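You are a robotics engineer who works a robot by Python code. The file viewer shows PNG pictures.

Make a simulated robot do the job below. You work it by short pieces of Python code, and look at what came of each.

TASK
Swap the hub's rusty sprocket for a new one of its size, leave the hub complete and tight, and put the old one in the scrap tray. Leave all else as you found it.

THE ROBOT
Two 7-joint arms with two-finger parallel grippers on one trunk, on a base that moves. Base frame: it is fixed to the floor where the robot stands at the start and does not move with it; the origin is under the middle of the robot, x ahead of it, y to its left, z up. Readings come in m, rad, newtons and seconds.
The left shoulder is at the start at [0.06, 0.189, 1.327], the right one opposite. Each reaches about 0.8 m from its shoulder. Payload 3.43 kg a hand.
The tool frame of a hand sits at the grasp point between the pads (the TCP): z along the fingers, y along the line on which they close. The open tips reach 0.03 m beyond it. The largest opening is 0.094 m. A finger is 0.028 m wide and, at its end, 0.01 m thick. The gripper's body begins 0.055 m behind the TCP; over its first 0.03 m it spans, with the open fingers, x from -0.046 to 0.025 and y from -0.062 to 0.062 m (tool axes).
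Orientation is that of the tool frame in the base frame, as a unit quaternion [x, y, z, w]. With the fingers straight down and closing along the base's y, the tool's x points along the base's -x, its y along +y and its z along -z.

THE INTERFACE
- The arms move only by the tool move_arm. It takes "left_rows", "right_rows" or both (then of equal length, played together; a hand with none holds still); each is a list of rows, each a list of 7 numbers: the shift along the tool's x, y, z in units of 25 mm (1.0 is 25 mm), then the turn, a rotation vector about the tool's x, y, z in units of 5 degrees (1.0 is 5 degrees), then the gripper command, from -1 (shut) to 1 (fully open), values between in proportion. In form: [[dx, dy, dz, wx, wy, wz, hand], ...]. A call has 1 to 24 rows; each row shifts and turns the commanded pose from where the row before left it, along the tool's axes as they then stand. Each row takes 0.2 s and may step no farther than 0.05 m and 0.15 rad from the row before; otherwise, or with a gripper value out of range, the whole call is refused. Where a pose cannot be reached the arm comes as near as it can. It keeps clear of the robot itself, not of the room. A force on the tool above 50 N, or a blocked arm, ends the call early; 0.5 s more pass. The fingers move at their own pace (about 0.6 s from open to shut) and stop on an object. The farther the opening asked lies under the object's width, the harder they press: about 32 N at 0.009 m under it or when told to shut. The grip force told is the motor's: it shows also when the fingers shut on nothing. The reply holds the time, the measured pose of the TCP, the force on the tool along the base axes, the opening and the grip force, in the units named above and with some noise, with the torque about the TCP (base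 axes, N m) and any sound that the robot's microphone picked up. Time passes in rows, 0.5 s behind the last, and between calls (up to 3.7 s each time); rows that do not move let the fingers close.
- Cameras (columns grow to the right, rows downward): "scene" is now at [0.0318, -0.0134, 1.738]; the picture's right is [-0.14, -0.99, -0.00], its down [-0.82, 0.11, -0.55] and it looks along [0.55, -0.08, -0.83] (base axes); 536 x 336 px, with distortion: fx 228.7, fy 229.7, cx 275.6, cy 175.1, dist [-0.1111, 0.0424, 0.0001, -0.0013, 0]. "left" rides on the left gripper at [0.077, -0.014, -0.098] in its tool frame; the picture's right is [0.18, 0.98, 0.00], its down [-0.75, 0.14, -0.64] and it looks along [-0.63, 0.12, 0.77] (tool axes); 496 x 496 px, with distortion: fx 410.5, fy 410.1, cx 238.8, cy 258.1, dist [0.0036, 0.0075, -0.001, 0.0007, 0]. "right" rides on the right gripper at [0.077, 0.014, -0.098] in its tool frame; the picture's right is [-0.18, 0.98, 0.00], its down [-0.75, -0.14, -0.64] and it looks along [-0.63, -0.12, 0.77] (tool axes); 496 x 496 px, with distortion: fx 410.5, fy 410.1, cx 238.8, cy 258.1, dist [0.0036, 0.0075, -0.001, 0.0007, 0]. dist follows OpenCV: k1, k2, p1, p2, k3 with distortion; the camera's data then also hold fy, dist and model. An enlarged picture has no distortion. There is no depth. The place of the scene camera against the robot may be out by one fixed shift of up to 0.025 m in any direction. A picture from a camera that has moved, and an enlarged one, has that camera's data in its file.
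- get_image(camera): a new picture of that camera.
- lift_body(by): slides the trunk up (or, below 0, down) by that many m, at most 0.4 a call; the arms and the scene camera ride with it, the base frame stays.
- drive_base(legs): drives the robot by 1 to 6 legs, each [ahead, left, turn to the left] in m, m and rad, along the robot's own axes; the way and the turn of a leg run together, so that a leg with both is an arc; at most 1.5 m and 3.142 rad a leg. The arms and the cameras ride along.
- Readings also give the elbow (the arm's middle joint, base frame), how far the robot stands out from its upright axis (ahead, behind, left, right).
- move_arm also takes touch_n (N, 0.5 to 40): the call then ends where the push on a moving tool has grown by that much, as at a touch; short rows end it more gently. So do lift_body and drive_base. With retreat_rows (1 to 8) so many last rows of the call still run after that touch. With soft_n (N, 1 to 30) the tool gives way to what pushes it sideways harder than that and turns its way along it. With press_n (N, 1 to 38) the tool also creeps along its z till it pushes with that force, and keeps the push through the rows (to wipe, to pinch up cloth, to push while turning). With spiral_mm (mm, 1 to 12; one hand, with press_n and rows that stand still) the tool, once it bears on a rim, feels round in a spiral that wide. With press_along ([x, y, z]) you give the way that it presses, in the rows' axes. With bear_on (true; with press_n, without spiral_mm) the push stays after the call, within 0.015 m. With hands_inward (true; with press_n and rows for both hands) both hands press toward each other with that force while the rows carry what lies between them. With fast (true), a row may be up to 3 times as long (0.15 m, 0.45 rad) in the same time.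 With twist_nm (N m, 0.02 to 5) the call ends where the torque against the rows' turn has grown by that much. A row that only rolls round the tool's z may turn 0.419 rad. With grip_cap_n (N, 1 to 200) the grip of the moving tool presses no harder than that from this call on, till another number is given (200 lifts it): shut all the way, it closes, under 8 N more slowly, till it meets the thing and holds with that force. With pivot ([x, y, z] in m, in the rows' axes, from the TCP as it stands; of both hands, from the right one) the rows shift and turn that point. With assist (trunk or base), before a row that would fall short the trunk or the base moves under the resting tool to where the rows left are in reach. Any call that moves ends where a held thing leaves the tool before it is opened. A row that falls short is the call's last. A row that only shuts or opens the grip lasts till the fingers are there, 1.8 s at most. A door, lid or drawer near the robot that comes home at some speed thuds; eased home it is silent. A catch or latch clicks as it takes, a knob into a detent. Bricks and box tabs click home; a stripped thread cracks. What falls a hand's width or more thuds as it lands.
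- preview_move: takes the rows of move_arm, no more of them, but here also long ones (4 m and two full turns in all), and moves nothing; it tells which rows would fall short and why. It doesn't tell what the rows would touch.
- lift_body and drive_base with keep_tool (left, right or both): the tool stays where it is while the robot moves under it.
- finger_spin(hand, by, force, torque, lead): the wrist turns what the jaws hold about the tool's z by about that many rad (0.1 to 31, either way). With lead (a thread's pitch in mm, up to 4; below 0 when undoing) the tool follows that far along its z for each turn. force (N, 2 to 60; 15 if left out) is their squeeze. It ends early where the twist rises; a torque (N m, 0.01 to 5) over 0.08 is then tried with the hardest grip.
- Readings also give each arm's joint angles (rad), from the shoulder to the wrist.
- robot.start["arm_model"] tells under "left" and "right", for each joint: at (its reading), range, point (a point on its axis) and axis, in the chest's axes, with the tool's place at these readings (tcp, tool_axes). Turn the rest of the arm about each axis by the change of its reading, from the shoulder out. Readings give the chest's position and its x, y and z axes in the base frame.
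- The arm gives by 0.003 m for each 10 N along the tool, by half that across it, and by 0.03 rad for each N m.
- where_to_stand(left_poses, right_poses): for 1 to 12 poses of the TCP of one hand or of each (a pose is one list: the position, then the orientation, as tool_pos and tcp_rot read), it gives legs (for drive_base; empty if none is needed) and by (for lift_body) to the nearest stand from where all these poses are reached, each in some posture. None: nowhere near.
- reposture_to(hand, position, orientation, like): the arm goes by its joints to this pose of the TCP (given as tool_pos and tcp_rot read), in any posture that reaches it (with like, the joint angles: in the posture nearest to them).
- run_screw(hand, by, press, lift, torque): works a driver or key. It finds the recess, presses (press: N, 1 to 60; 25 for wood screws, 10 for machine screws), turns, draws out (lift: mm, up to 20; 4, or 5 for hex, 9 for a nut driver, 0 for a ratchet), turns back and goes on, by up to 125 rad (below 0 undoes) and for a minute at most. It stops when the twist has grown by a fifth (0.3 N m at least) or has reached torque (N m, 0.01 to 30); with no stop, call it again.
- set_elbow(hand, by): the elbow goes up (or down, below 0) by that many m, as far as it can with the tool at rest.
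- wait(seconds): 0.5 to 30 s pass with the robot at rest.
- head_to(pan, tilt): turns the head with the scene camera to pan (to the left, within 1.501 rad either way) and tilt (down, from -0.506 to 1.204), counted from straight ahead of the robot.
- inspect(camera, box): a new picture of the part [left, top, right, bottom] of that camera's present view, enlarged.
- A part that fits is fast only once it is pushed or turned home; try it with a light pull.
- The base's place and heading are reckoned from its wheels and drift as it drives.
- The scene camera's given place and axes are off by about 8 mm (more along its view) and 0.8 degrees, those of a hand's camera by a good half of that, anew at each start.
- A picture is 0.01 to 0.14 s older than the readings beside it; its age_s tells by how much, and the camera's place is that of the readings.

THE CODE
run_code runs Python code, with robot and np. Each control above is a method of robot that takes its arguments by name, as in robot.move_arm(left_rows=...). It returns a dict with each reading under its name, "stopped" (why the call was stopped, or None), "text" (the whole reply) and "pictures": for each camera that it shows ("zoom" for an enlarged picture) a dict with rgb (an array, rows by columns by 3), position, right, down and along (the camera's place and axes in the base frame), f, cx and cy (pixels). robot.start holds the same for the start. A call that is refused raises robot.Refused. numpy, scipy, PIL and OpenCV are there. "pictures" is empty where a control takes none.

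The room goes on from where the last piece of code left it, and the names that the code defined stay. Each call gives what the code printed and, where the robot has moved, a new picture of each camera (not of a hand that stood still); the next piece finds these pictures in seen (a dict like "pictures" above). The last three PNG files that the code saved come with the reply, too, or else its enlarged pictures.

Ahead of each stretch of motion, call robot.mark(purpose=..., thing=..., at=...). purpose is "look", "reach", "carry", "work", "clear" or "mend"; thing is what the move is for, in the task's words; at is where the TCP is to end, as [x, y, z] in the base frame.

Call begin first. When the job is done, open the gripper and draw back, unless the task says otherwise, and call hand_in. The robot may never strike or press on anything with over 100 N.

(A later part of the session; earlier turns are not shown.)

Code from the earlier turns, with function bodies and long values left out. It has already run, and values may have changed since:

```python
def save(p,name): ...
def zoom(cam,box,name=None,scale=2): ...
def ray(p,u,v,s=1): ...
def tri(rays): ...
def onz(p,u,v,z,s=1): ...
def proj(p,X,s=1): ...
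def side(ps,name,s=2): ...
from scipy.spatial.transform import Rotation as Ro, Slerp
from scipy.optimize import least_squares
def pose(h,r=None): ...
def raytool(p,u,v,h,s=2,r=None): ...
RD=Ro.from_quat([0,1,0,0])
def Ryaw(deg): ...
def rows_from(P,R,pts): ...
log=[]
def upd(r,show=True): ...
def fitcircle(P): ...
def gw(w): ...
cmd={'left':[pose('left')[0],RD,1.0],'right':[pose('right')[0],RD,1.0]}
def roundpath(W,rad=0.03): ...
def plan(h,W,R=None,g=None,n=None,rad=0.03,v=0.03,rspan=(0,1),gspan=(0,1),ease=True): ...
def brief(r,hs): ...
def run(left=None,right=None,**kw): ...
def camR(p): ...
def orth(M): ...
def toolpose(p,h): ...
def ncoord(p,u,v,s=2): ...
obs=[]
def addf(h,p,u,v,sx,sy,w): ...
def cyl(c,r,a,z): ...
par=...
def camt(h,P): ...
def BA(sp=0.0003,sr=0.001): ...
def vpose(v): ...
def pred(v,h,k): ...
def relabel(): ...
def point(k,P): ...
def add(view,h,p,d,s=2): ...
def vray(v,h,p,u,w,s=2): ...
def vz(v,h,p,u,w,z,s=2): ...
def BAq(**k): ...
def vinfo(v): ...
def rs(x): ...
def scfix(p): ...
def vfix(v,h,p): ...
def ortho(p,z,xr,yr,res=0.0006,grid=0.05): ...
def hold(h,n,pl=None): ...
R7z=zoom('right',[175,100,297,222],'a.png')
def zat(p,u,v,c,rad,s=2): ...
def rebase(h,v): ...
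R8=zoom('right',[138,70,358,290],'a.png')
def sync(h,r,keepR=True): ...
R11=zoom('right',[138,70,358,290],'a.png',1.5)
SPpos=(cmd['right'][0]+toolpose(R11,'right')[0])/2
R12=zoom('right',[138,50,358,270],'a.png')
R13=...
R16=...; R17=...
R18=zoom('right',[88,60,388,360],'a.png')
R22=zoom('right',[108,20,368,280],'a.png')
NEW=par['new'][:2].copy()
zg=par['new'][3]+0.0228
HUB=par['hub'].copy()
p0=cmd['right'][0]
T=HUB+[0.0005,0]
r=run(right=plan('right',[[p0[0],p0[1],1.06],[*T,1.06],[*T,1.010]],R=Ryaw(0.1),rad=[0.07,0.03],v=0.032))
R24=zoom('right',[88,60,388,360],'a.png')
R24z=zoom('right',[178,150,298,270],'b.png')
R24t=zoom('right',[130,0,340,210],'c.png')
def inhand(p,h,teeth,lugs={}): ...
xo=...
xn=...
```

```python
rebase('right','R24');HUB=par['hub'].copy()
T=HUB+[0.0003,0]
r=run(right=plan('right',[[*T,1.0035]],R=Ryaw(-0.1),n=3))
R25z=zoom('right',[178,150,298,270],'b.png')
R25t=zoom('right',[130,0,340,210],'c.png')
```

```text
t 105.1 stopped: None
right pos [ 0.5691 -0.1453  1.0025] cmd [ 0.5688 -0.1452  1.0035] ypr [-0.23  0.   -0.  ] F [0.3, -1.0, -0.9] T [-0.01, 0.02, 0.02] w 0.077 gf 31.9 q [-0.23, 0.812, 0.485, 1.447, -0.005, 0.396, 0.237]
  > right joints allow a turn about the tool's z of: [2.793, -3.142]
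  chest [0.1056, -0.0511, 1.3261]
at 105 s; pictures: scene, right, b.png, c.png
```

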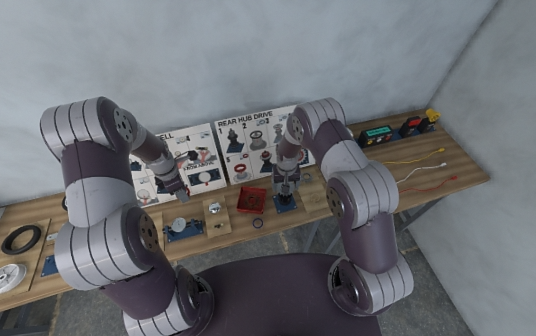

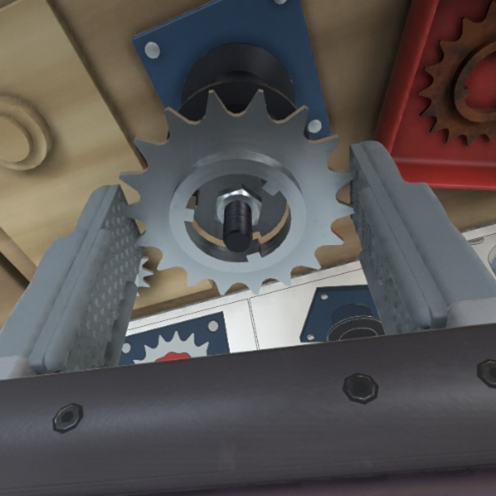

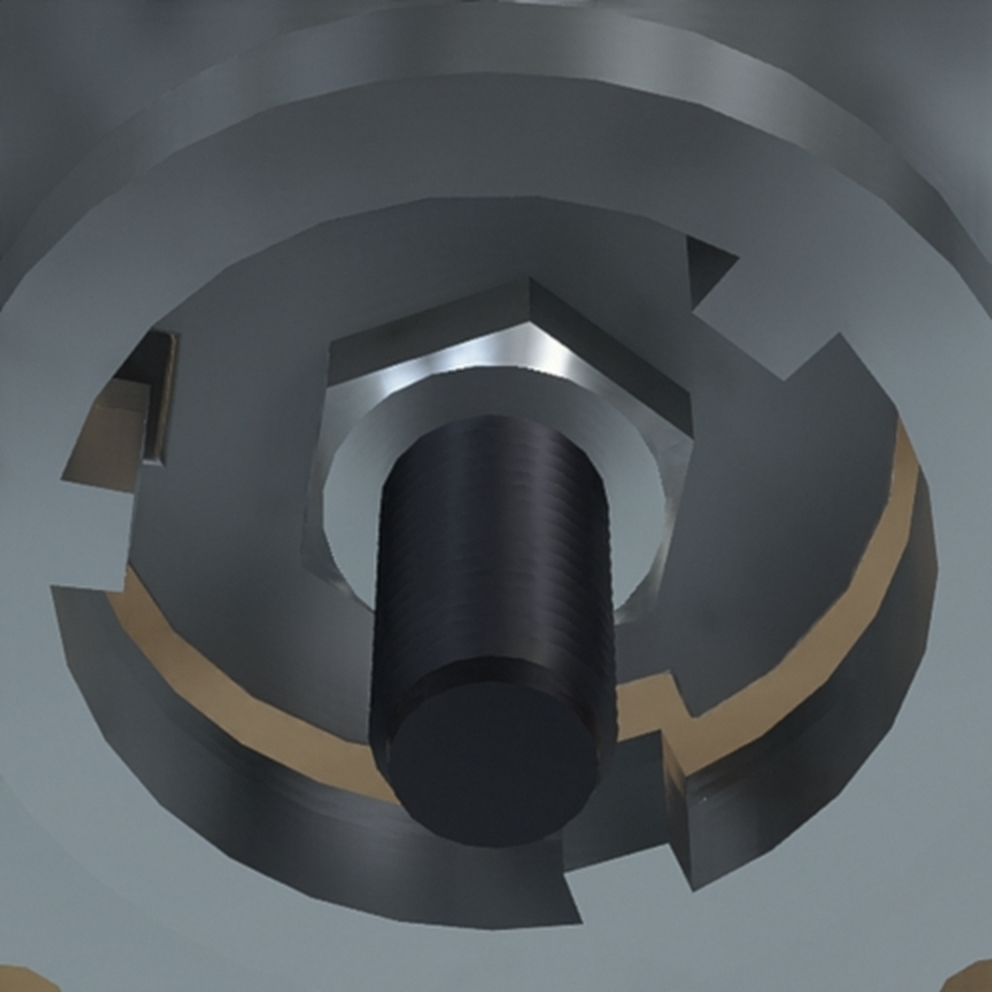

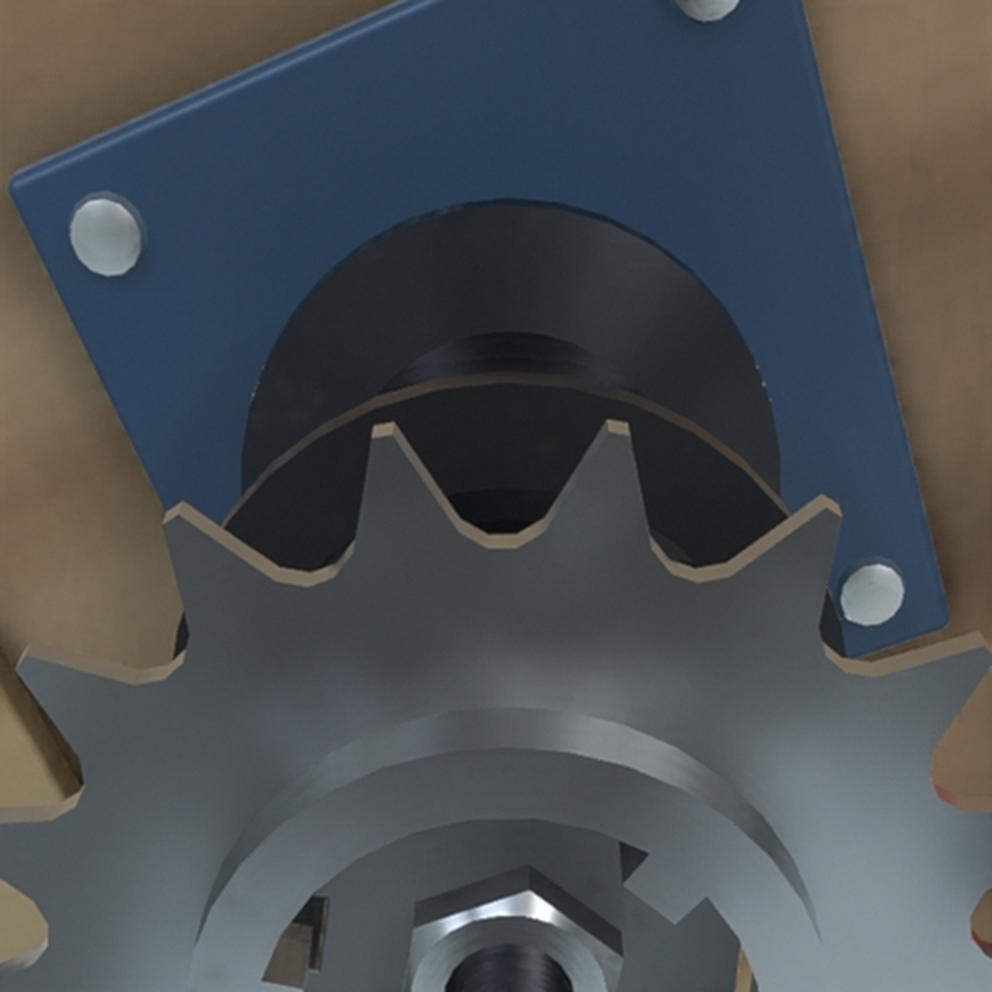

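```python
obs[:]=[o for o in obs if not(o[0]=='R18' and o[2]=='nut')]
add('R25','right',R25z,{'nut':(530,322),'nutL':(301,566),'nutR':(654,614),'g0o':(694,718),('g',0,1):(668,671),('g',2,-1):(178,333),('g',2,1):(165,466),'axle':(494,765)})
add('R25','right',R25t,{'FR':(105,237),'BL':(872,595)})
BAq();relabel();vinfo('R25')
P,R=vpose('R25');e=P+R.apply(xn[:3])-np.r_[par['hub'],par['t'][2]];print(e)
if np.linalg.norm(e[:2])<0.0012:
    rebase('right','R25');T=P[:2]-e[:2];zs=P[2]-e[2]
    zz=[P[2]-0.001,P[2]-0.0025,P[2]-0.004,P[2]-0.006]+list(np.linspace(P[2]-0.009,zs+0.003,6))+[zs+0.001,zs-0.001,zs-0.003]
    r=run(right=[(np.r_[T,z],Ryaw(-0.1),-1.0) for z in zz],touch_n=6)
    R26=zoom('right',[88,60,388,360],'a.png')
```

```text
rms 1.0097722407247047 max 5.505658836797969
left [-0.0031  0.0015  0.0055 -0.0007  0.0046 -0.0016] +- [0.0003 0.0002 0.0004 0.001  0.0013 0.0011]
right [-0.0008  0.      0.0013 -0.0025  0.006  -0.0045] +- [0.0003 0.0002 0.0004 0.0009 0.0012 0.0011]
fin [0.0008 0.0137] +- [0.0001 0.0001]
hub [ 0.5685 -0.1452] +- [0.0003 0.0002]
t [0.0403 0.1013 0.9546] +- [0.0001 0.0671 0.0004]
g [ 0.0142 10.1078 12.8175  0.9769] +- [0.     0.0873 0.0591 0.0004]
new [ 0.567  -0.2826  0.1135  0.8691] +- [0.0003 0.0003 0.085  0.0005]
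l [ 0.0148 10.1582  9.4313  0.8748] +- [0.     0.1655 0.1472 0.0005]
L4 ('rt', 5) 0.003
 -> 5
L4 ('rb', 5) 0.0039
 -> 5
R7 BL 0.0035
R13 ('t', 5) 0.0035
 -> 5
R25 [ 0.5688 -0.1452  1.0035] [-0.1  -0.19 -0.11] hub top in tool [0.0003 0.     0.0266]
[ 0.     -0.      0.0271]
t 108.4 stopped: stopped in row 13 (right hand): the force on the tool changed by as much as was asked; the commanded pose now lies on the row's line, as far along as the tool got
right pos [ 0.5688 -0.1452  0.9763] cmd [ 0.5687 -0.1452  0.9734] ypr [-0.23  0.46 -0.11] F [0.8, -0.1, 0.3] T [0.02, -0.02, 0.01] w 0.077 gf 32.8 q [-0.229, 0.888, 0.49, 1.393, 0.002, 0.375, 0.23]
  > right joints allow a turn about the tool's z of: [2.793, -3.142]
  > stopped in row 13 (right hand): the force on the tool changed by as much as was asked; the commanded pose now lies on the row's line, as far along as the tool got
  chest [0.1057, -0.0511, 1.326]
at 109 s; pictures: scene, right, a.png
```

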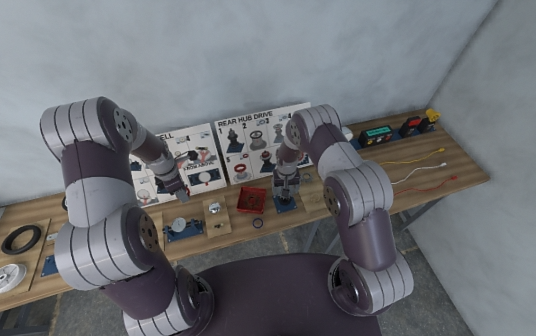

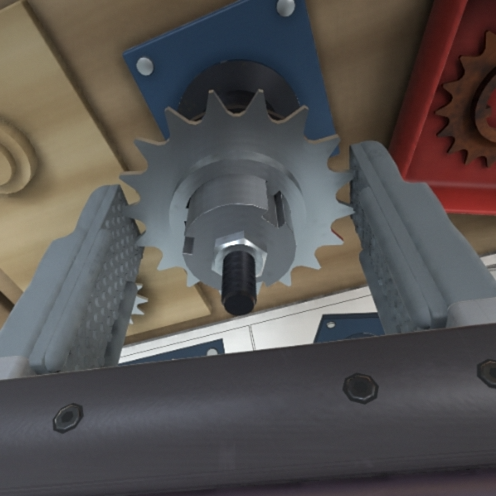

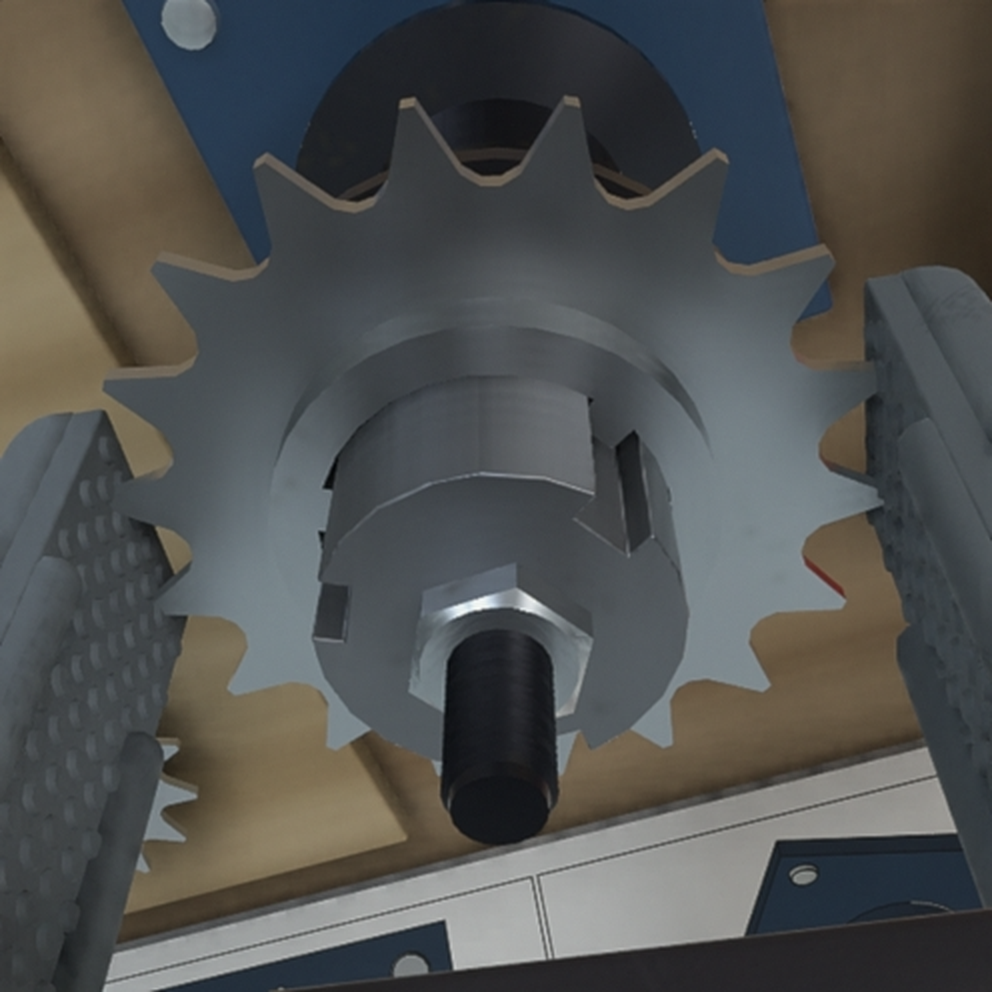

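```python
add('R26','right',R26,{'nut':(515,588),'nutL':(409,687),'nutR':(575,711),'g0o':(590,748),('g',1,1):(575,520),('g',1,-1):(629,557),('g',2,-1):(350,586),('g',2,1):(345,643),'axle':(499,811),'FR':(188,22)})
BAq();vinfo('R26');P,R=vpose('R26');print(P+R.apply(xn[:3])-np.r_[par['hub'],par['t'][2]])
rebase('right','R26');p0=cmd['right'][0].copy()
robot.mark(purpose='work',thing="new sprocket",at=[float(x) for x in p0])
r=run(right=[(p0-[0,0,dz],Ryaw(-0.1),-1.0) for dz in(0.002,0.004,0.005,0.005,0.005)])
R27=zoom('right',[88,60,388,360],'a.png')
```

```text
rms 1.0061940120362916 max 5.505221918292705
left [-0.0031  0.0015  0.0055 -0.0006  0.0045 -0.0015] +- [0.0003 0.0002 0.0004 0.001  0.0013 0.0011]
right [-0.0008  0.      0.0013 -0.0025  0.0059 -0.0045] +- [0.0003 0.0002 0.0004 0.0008 0.0012 0.0011]
fin [0.0008 0.0137] +- [0.0001 0.0001]
hub [ 0.5685 -0.1453] +- [0.0003 0.0002]
t [0.0402 0.0983 0.9546] +- [0.0001 0.0669 0.0004]
g [ 0.0142 10.0881 12.8224  0.9769] +- [0.     0.0859 0.0572 0.0004]
new [ 0.567  -0.2826  0.1114  0.8692] +- [0.0003 0.0003 0.0849 0.0005]
l [ 0.0148 10.1556  9.4314  0.8749] +- [0.     0.1654 0.1472 0.0005]
R26 [ 0.5685 -0.1455  0.9769] [-0.15  0.29 -0.11] hub top in tool [-0.      0.0002 -0.    ]
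[-0.0004 -0.0003  0.0005]
t 109.6 stopped: None
right pos [ 0.5686 -0.1449  0.9761] cmd [ 0.5685 -0.1455  0.9719] ypr [-0.12  0.23  0.23] F [-2.3, -0.3, 11.6] T [-0.12, 0.0, -0.02] w 0.077 gf 31.7 q [-0.227, 0.894, 0.49, 1.388, 0.012, 0.372, 0.22]
  > left_mean force: [-0.17, 0.48, -0.35]
  > right_mean force: [-1.62, -0.2, 12.4]
  > right joints allow a turn about the tool's z of: [2.793, -3.142]
  chest [0.1037, -0.0509, 1.3268]
at 110 s; pictures: scene, a.png
```

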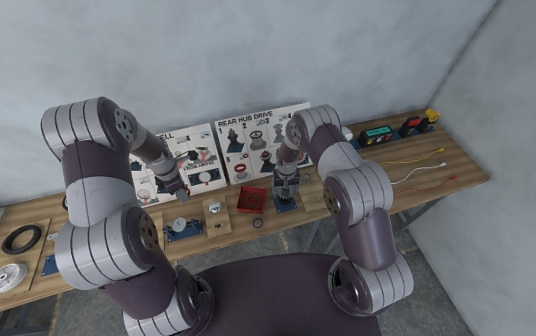

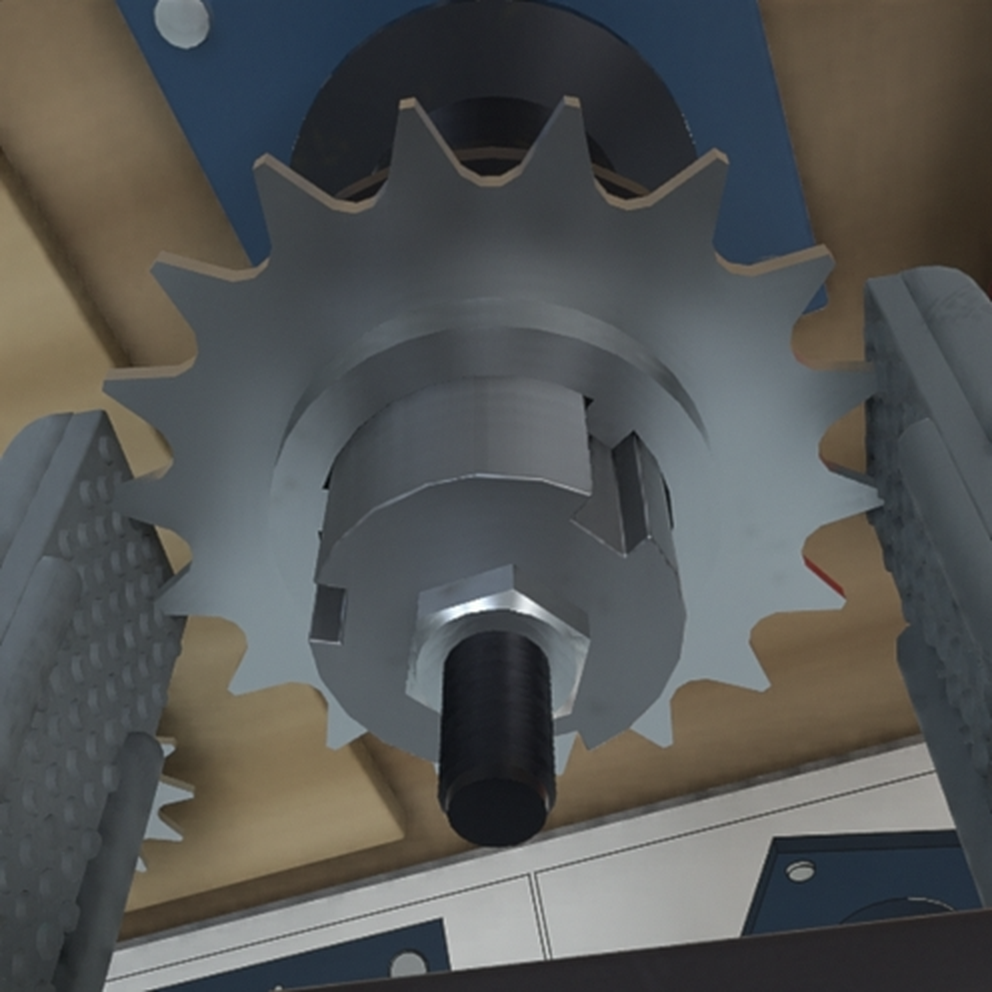

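```python
robot.mark(purpose='clear',thing="new sprocket",at=[0.5685,-0.145,1.05])
r=run(right=[(p0-[0,0,0.001],Ryaw(-0.1),-1.0),(p0-[0,0,0.001],Ryaw(-0.1),gw(0.092))])
robot.mark(purpose='reach',thing="hub's blue spacer",at=[0.485,-0.02,0.881])
T=SPpos[:2]-[0.0005,0]
r=run(right=plan('right',[[p0[0],p0[1],1.06],[*T,1.045],[*T,0.900]],R=Ryaw(0),g=gw(0.056),rad=[0.028,0.06],v=0.04,gspan=(0.45,0.85)))
R28=zoom('right',[138,70,358,290],'a.png')
```

```text
t 110.5 stopped: None
right pos [ 0.5684 -0.1462  0.9764] cmd [ 0.5685 -0.1455  0.9759] ypr [-0.11  0.34  0.11] F [-0.2, -0.1, -0.4] T [0.0, -0.01, -0.01] w 0.0919 gf 0.0 q [-0.227, 0.888, 0.494, 1.393, 0.009, 0.368, 0.225]
  > right joints allow a turn about the tool's z of: [2.793, -3.142]
  chest [0.1068, -0.0495, 1.3256]
t 113.7 stopped: None
right pos [ 0.4834 -0.0184  0.8998] cmd [ 0.4845 -0.0202  0.9   ] ypr [-0.23  0.   -0.  ] F [0.5, 0.0, -0.2] T [0.01, 0.0, -0.01] w 0.0561 gf 0.0 q [-0.602, 1.054, 0.56, 1.309, 0.003, 0.216, 0.604]
  > right joints allow a turn about the tool's z of: [2.443, -3.491]
  chest [0.1048, -0.0508, 1.3263]
at 114 s; pictures: scene, right, a.png
```

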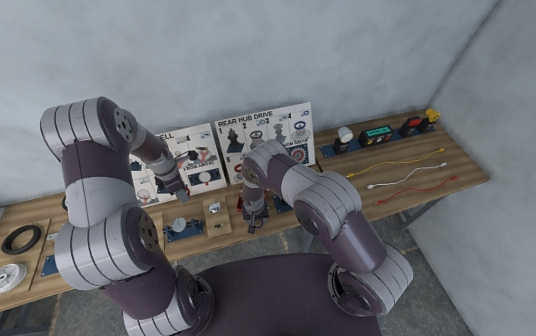

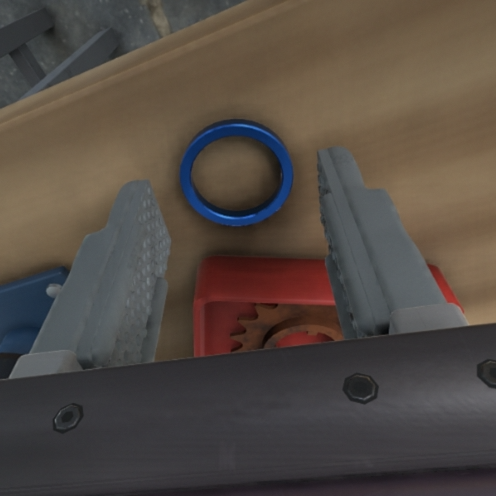

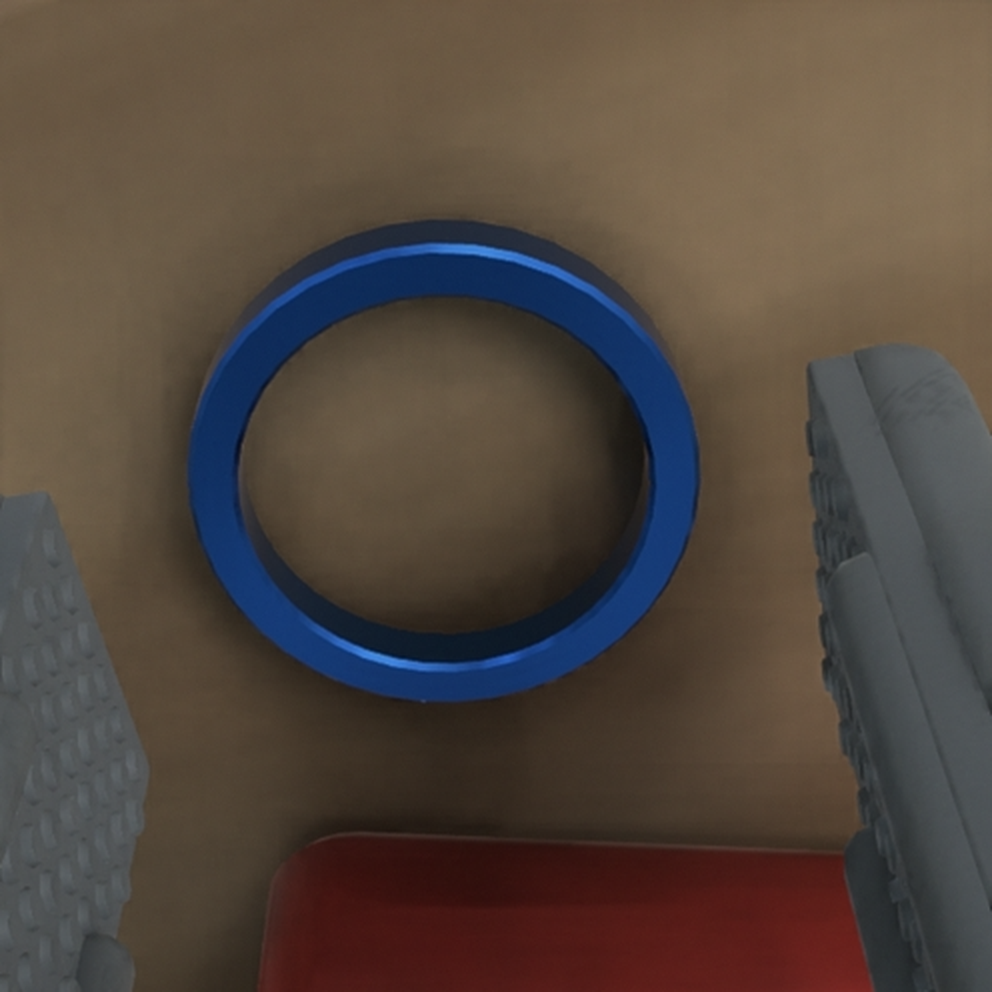

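```python
def ringtool(p,h,pts,rad,s=2):
    c,Rc=camt(h,par);D=np.array([Rc@np.r_[ncoord(p,*q,s),1] for q in pts]);D=D/D[:,2:]
    cc,rr,e=fitcircle(D);k=rad/rr;return c+k*np.r_[cc,1],e*k
a=ringtool(R11,'right',[(335,254),(122,436),(335,624),(200,300),(470,302),(170,557),(500,558),(535,380)],0.022,1.5);print(a)
b=ringtool(R28,'right',[(444,243),(188,470),(700,470),(444,703),(270,305),(620,308),(250,622),(640,620)],0.022);print(b)
cmd['right'][0]=(pose('right')[0]+toolpose(R28,'right')[0])/2
cmd['right'][1]=Ro.concatenate([pose('right')[1],Ro.from_matrix(toolpose(R28,'right')[1])]).mean()
T=cmd['right'][0]+cmd['right'][1].apply(b[0]-[0,0,a[0][2]]);print(T,SPpos)
```

```text
(array([ 0.    , -0.0004,  0.0261]), np.float64(0.00016616131870410332))
(array([-0.0008, -0.0008,  0.0464]), np.float64(4.285313554145027e-05))
[ 0.485  -0.02    0.8801] [ 0.485  -0.0202  0.8807]
at 114 s; pictures: none, as the robot has not moved
```

```python
r=run(right=plan('right',[[T[0],T[1],0.8808]],R=Ryaw(0),n=5),touch_n=4)
if r['stopped']: sync('right',r)
r=run(right=[(cmd['right'][0],cmd['right'][1],gw(0.037))]*2)
R29=zoom('right',[138,70,358,290],'b.png',1.5)
if 0.040<r['right_gripper_width']<0.045:
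    robot.mark(purpose='carry',thing="hub's blue spacer",at=[0.5685,-0.145,0.9915])
    HUB=par['hub'].copy();p0=cmd['right'][0]
    r=run(right=plan('right',[[p0[0],p0[1],1.05],[*HUB,1.06],[*HUB,1.014]],rad=[0.07,0.028],v=0.034))
    R30=zoom('right',[138,70,358,290],'a.png')
    R30t=zoom('right',[130,0,340,210],'c.png')
```

```text
t 115.2 stopped: None
right pos [ 0.4846 -0.0206  0.8803] cmd [ 0.485  -0.02    0.8808] ypr [0.23 0.11 0.11] F [-0.4, 0.4, -1.3] T [0.0, 0.0, -0.02] w 0.0561 gf 0.1 q [-0.6, 1.127, 0.552, 1.251, 0.003, 0.213, 0.593]
  > right joints allow a turn about the tool's z of: [2.443, -3.491]
  chest [0.1048, -0.0508, 1.3263]
t 116.0 stopped: None
right pos [ 0.4844 -0.0205  0.8804] cmd [ 0.485  -0.02    0.8808] ypr [ 0.23  0.23 -0.  ] F [0.2, 0.0, 0.6] T [0.0, 0.02, 0.01] w 0.0423 gf 16.3 q [-0.6, 1.127, 0.552, 1.251, 0.002, 0.215, 0.595]
  > left_mean force: [0.06, -0.06, -0.34]
  > right_mean force: [-0.09, -0.24, 0.12]
  > right joints allow a turn about the tool's z of: [2.443, -3.491]
  chest [0.1048, -0.0508, 1.3263]
t 119.4 stopped: None
right pos [ 0.5695 -0.1452  1.0131] cmd [ 0.5685 -0.1453  1.014 ] ypr [0.23 0.34 0.11] F [0.3, 0.1, -0.3] T [0.01, 0.02, 0.01] w 0.0423 gf 17.2 q [-0.227, 0.777, 0.503, 1.442, 0.01, 0.421, 0.213]
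  > right joints allow a turn about the tool's z of: [2.793, -3.142]
  chest [0.1051, -0.0504, 1.3262]
at 119 s; pictures: scene, right, b.png, a.png, c.png
```

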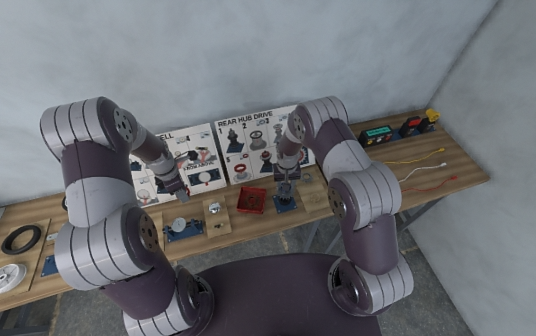

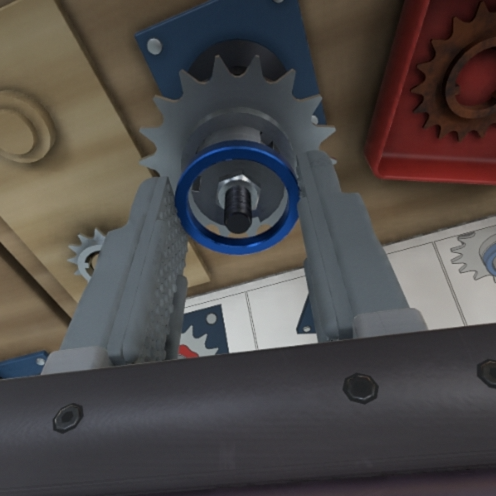

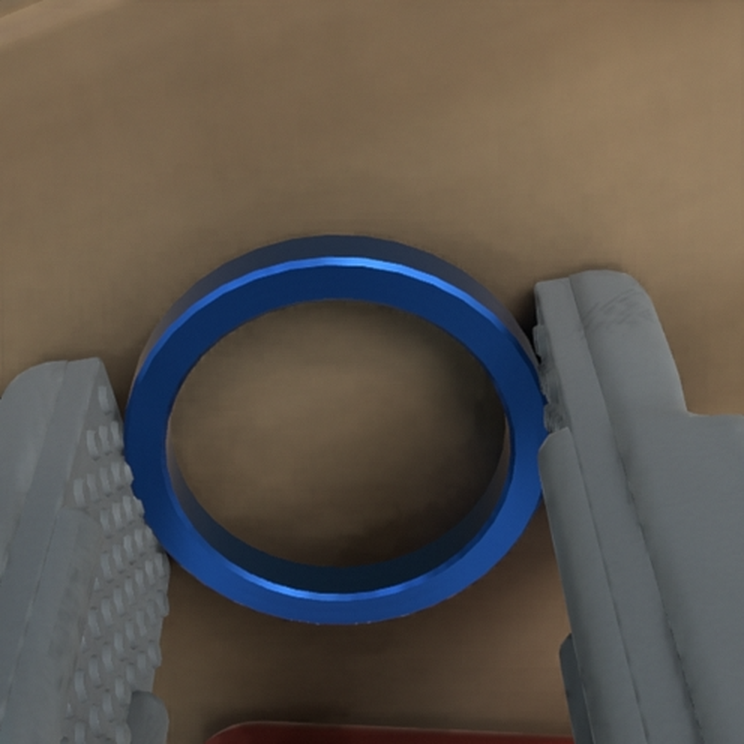

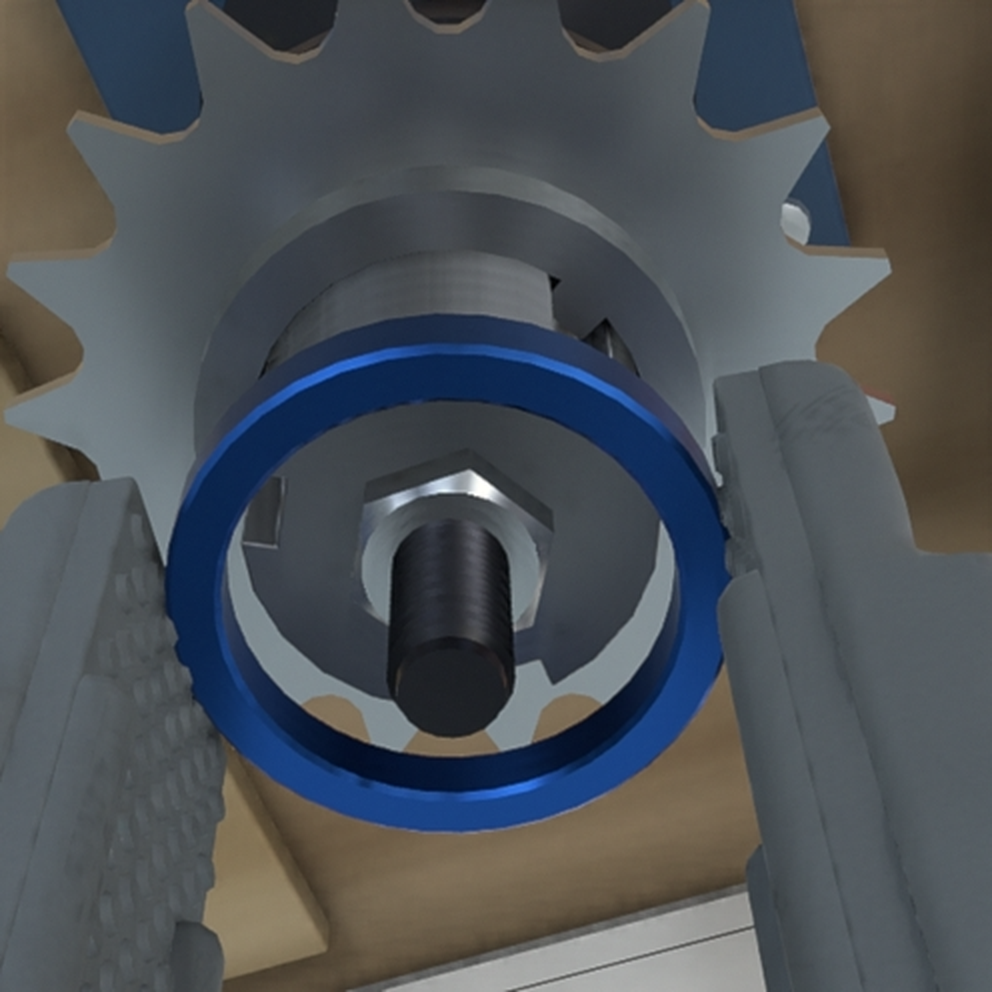

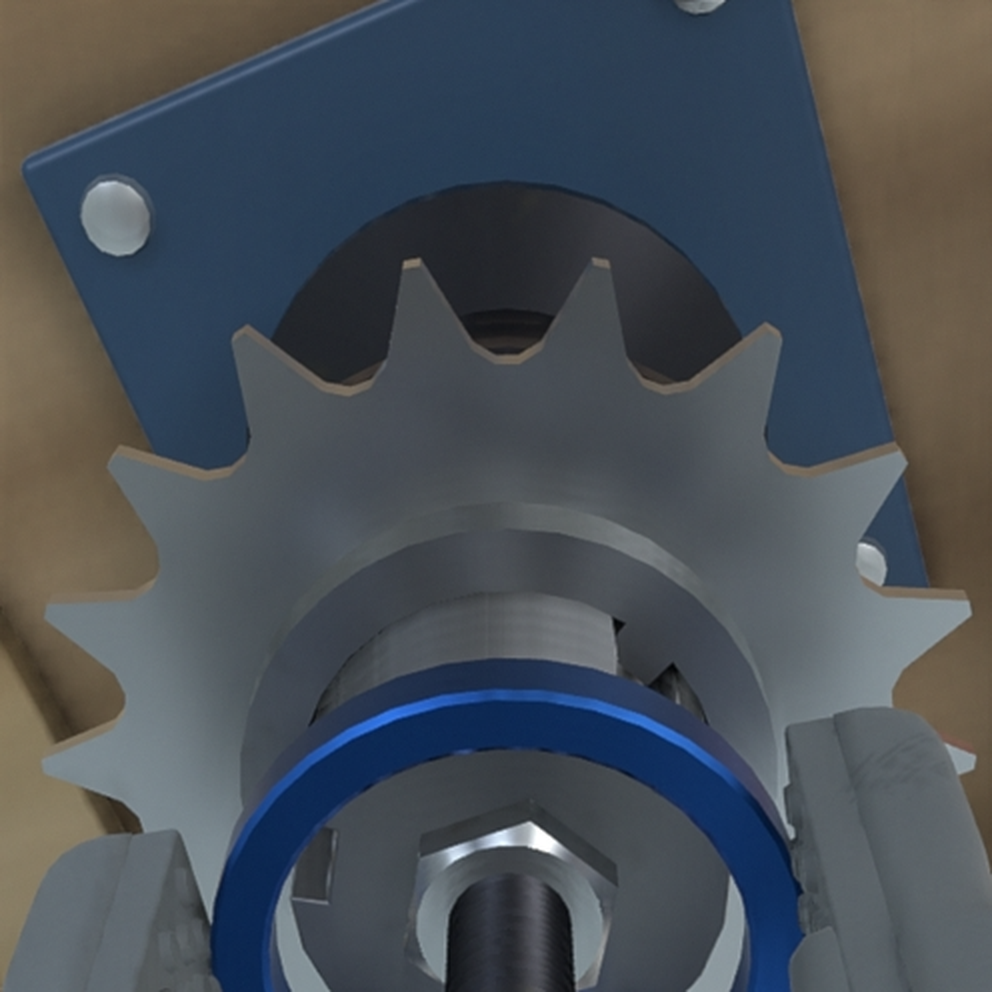

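```python
add('R30','right',R30,{'nut':(469,470),'nutR':(534,626),'g0o':(553,685),('g',0,1):(541,659),('g',2,-1):(285,478),('g',2,1):(278,548),'axle':(450,692)})
add('R30','right',R30t,{'FR':(115,218)})
BAq();vinfo('R30');P,R=vpose('R30')
a=ringtool(R30,'right',[(450,343),(166,585),(450,832),(260,405),(640,410),(226,740),(670,740),(717,515)],0.022);print(a)
f=vfix('R30','right',R30t)
for z in(0.9546,0.9556): print(fitcircle([onz(f,*q,z,2) for q in[(412,266),(239,337),(112,460),(46,611),(43,765),(600,266),(774,336),(902,459),(969,608),(975,763)]]))
e=P+R.apply(a[0])-np.r_[par['hub'],0.9666];print(e)
if np.linalg.norm(e[:2])<0.002:
    rebase('right','R30');T=P[:2]-0.8*e[:2];zs=P[2]-e[2]
    zz=[P[2]-0.001,P[2]-0.003,P[2]-0.005,P[2]-0.007]+list(np.linspace(P[2]-0.010,zs+0.003,4))+[zs+0.001,zs-0.001,zs-0.003,zs-0.005]
    r=run(right=[(np.r_[T,z],Ryaw(0.1),gw(0.037)) for z in zz],touch_n=5)
    R31=zoom('right',[138,70,358,290],'a.png')
```

```text
rms 0.9977591718555545 max 5.504767441586872
left [-0.0031  0.0015  0.0055 -0.0006  0.0045 -0.0015] +- [0.0003 0.0002 0.0004 0.001  0.0013 0.0011]
right [-0.0007  0.      0.0013 -0.0025  0.0058 -0.0044] +- [0.0003 0.0002 0.0004 0.0008 0.0011 0.0011]
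fin [0.0008 0.0137] +- [0.0001 0.0001]
hub [ 0.5685 -0.1453] +- [0.0003 0.0002]
t [0.0402 0.1014 0.9546] +- [0.0001 0.0668 0.0004]
g [ 0.0142 10.1012 12.8294  0.9769] +- [0.     0.0851 0.0564 0.0004]
new [ 0.567  -0.2826  0.1114  0.8692] +- [0.0003 0.0003 0.0849 0.0005]
l [ 0.0148 10.156   9.4314  0.8749] +- [0.     0.1654 0.1472 0.0005]
R30 [ 0.5694 -0.1454  1.0128] [0.28 0.13 0.12] hub top in tool [0.0008 0.0001 0.0359]
(array([-0.0003, -0.0003,  0.0264]), np.float64(8.96712473811134e-05))
(array([ 0.5686, -0.1454]), np.float64(0.04031413824025817), np.float64(5.923616952786111e-05))
(array([ 0.5681, -0.1453]), np.float64(0.040053769023690296), np.float64(5.885359220571188e-05))
[ 0.0011 -0.0004  0.0197]
t 122.4 stopped: stopped in row 12 (right hand): the force on the tool changed by as much as was asked; the commanded pose now lies on the row's line, as far along as the tool got
right pos [ 0.5689 -0.1453  0.9917] cmd [ 0.5685 -0.1451  0.988 ] ypr [0.23 0.23 0.11] F [-1.2, 0.3, -0.2] T [-0.01, -0.01, 0.01] w 0.0423 gf 17.1 q [-0.227, 0.831, 0.513, 1.408, 0.01, 0.389, 0.213]
  > right joints allow a turn about the tool's z of: [2.793, -3.142]
  > stopped in row 12 (right hand): the force on the tool changed by as much as was asked; the commanded pose now lies on the row's line, as far along as the tool got
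  chest [0.1051, -0.0503, 1.3261]
at 122 s; pictures: scene, right, a.png
```

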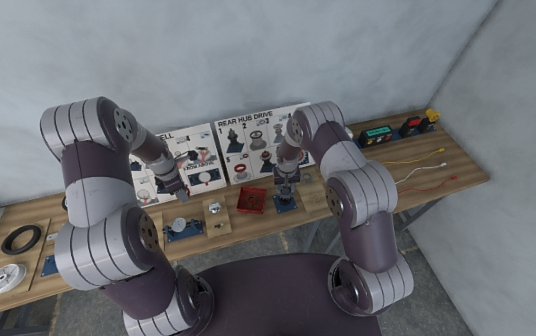

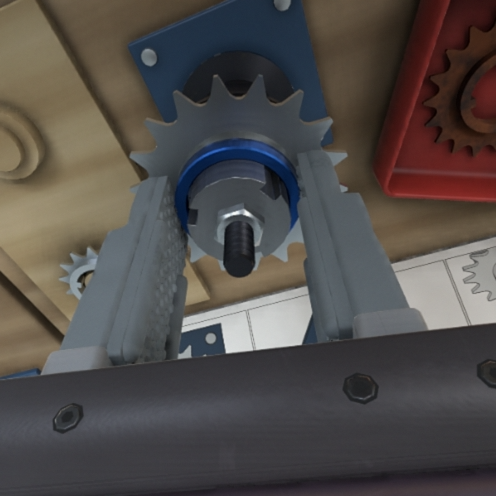

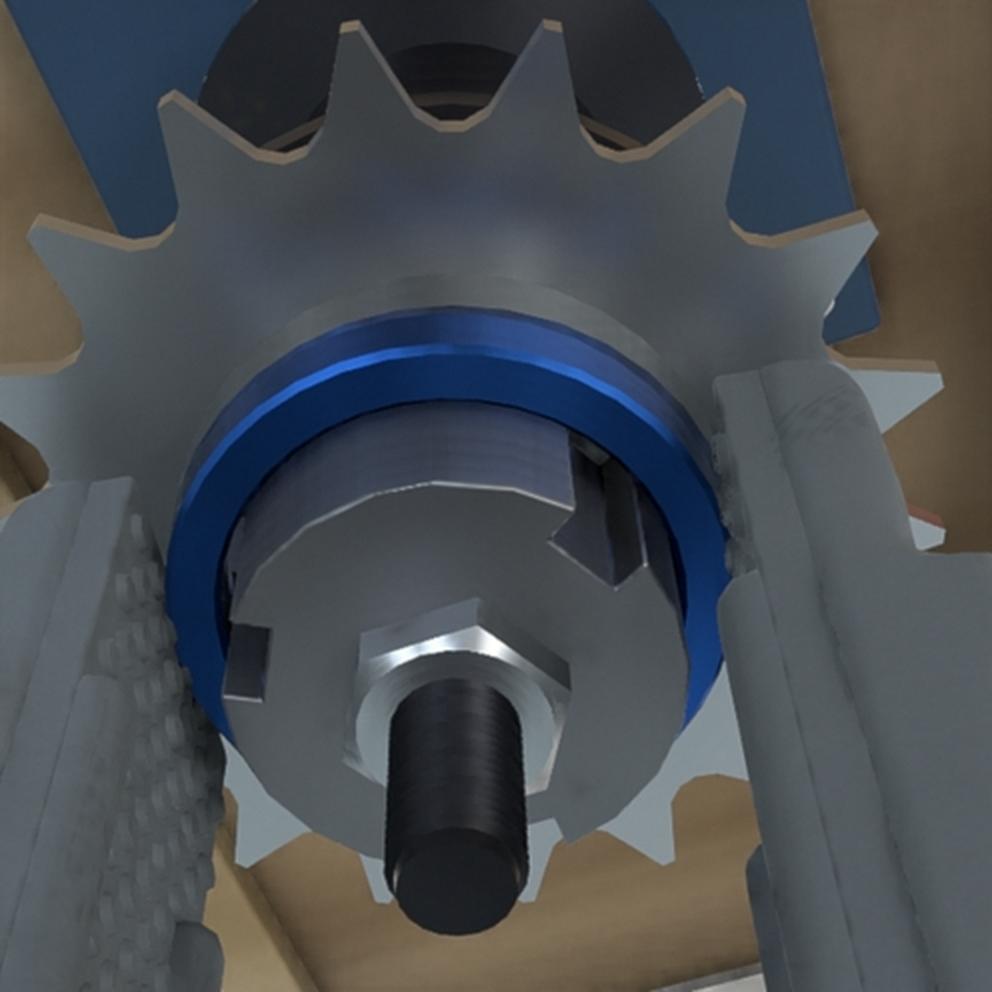

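```python
cmd['right'][0]=np.array([0.5688,-0.1453,0.9915]);p0=cmd['right'][0].copy()
robot.mark(purpose='clear',thing="hub's blue spacer",at=[0.42,-0.32,1.17])
r=run(right=[(p0,cmd['right'][1],gw(0.058))])
R32=zoom('right',[138,70,358,290])
cmd['left'][0]=np.mean([l['left_tool_pos'] for l in log[-3:]],0);cmd['left'][1]=Ro.from_quat([l['left_tcp_rot'] for l in log[-3:]]).mean()
pr=plan('right',[[p0[0],p0[1],1.09],[0.42,-0.32,1.17]],R=Ryaw(50),n=15,rad=0.05,rspan=(0.12,1.0));pr+=hold('right',9,pr)
T=HUB-[0.002,0]
pl=hold('left',4)+plan('left',[[*T,1.10],[*T,1.012]],R=Ryaw(113),n=20,rad=0.055)
print([round(float(np.linalg.norm(a[0]-b[0])),3) for a,b in zip(pl,pr)],cmd['left'])
pv=robot.preview_move(left_rows=rows_from(*cmd['left'][:2],pl),right_rows=rows_from(*cmd['right'][:2],pr))['text'];print(pv)
if 'every row' in pv:
    robot.mark(purpose='carry',thing="hub's lockring",at=[0.5685,-0.145,0.998])
    r=run(left=pl,right=pr)
    L9=zoom('left',[128,70,348,290],'a.png')
    L9t=zoom('left',[130,0,360,230],'b.png')
```

```text
t 123.1 stopped: None
right pos [ 0.5692 -0.1456  0.9914] cmd [ 0.5688 -0.1453  0.9915] ypr [0.23 0.34 0.11] F [-0.7, 0.4, -0.1] T [0.01, -0.06, 0.0] w 0.0587 gf 0.1 q [-0.229, 0.833, 0.511, 1.408, 0.01, 0.391, 0.215]
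  > left_mean force: [0.11, 0.12, -0.09]
  > right_mean force: [0.28, -0.03, 0.03]
  > right joints allow a turn about the tool's z of: [2.793, -3.142]
  chest [0.105, -0.0503, 1.3262]
[0.385, 0.382, 0.377, 0.373, 0.371, 0.376, 0.385, 0.393, 0.398, 0.399, 0.395, 0.386, 0.372, 0.352, 0.326, 0.299, 0.275, 0.256, 0.251, 0.256, 0.265, 0.271, 0.276, 0.277] [array([0.5283, 0.2198, 1.1087]), Rotation.from_matrix(array([[ 0.3933, -0.9194, -0.0011],
                            [-0.9194, -0.3933, -0.0017],
                            [ 0.0011,  0.0017, -1.    ]])), -0.14893617021276595]
every row is in reach
t 128.9 stopped: None
left pos [ 0.5632 -0.1461  1.0122] cmd [ 0.5665 -0.1453  1.012 ] ypr [113.16   0.06  -0.1 ] F [0.4, -0.4, -0.1] T [-0.02, 0.0, -0.01] w 0.0474 gf 24.2 q [-0.614, 0.983, 0.401, 1.094, 0.005, 0.661, 2.583]
right pos [ 0.42   -0.3215  1.1698] cmd [ 0.42 -0.32  1.17] ypr [49.8  -0.01  0.26] F [0.8, -0.1, 0.9] T [-0.03, -0.01, 0.0] w 0.0587 gf 0.1 q [0.302, 0.009, 0.543, 2.126, 0.005, 0.463, -1.175]
  > left joints allow a turn about the tool's z of: [5.585, -0.349]
  > right joints allow a turn about the tool's z of: [4.189, -1.745]
  chest [0.1041, -0.053, 1.3266]
at 129 s; pictures: scene, right, left, a.png, b.png
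```

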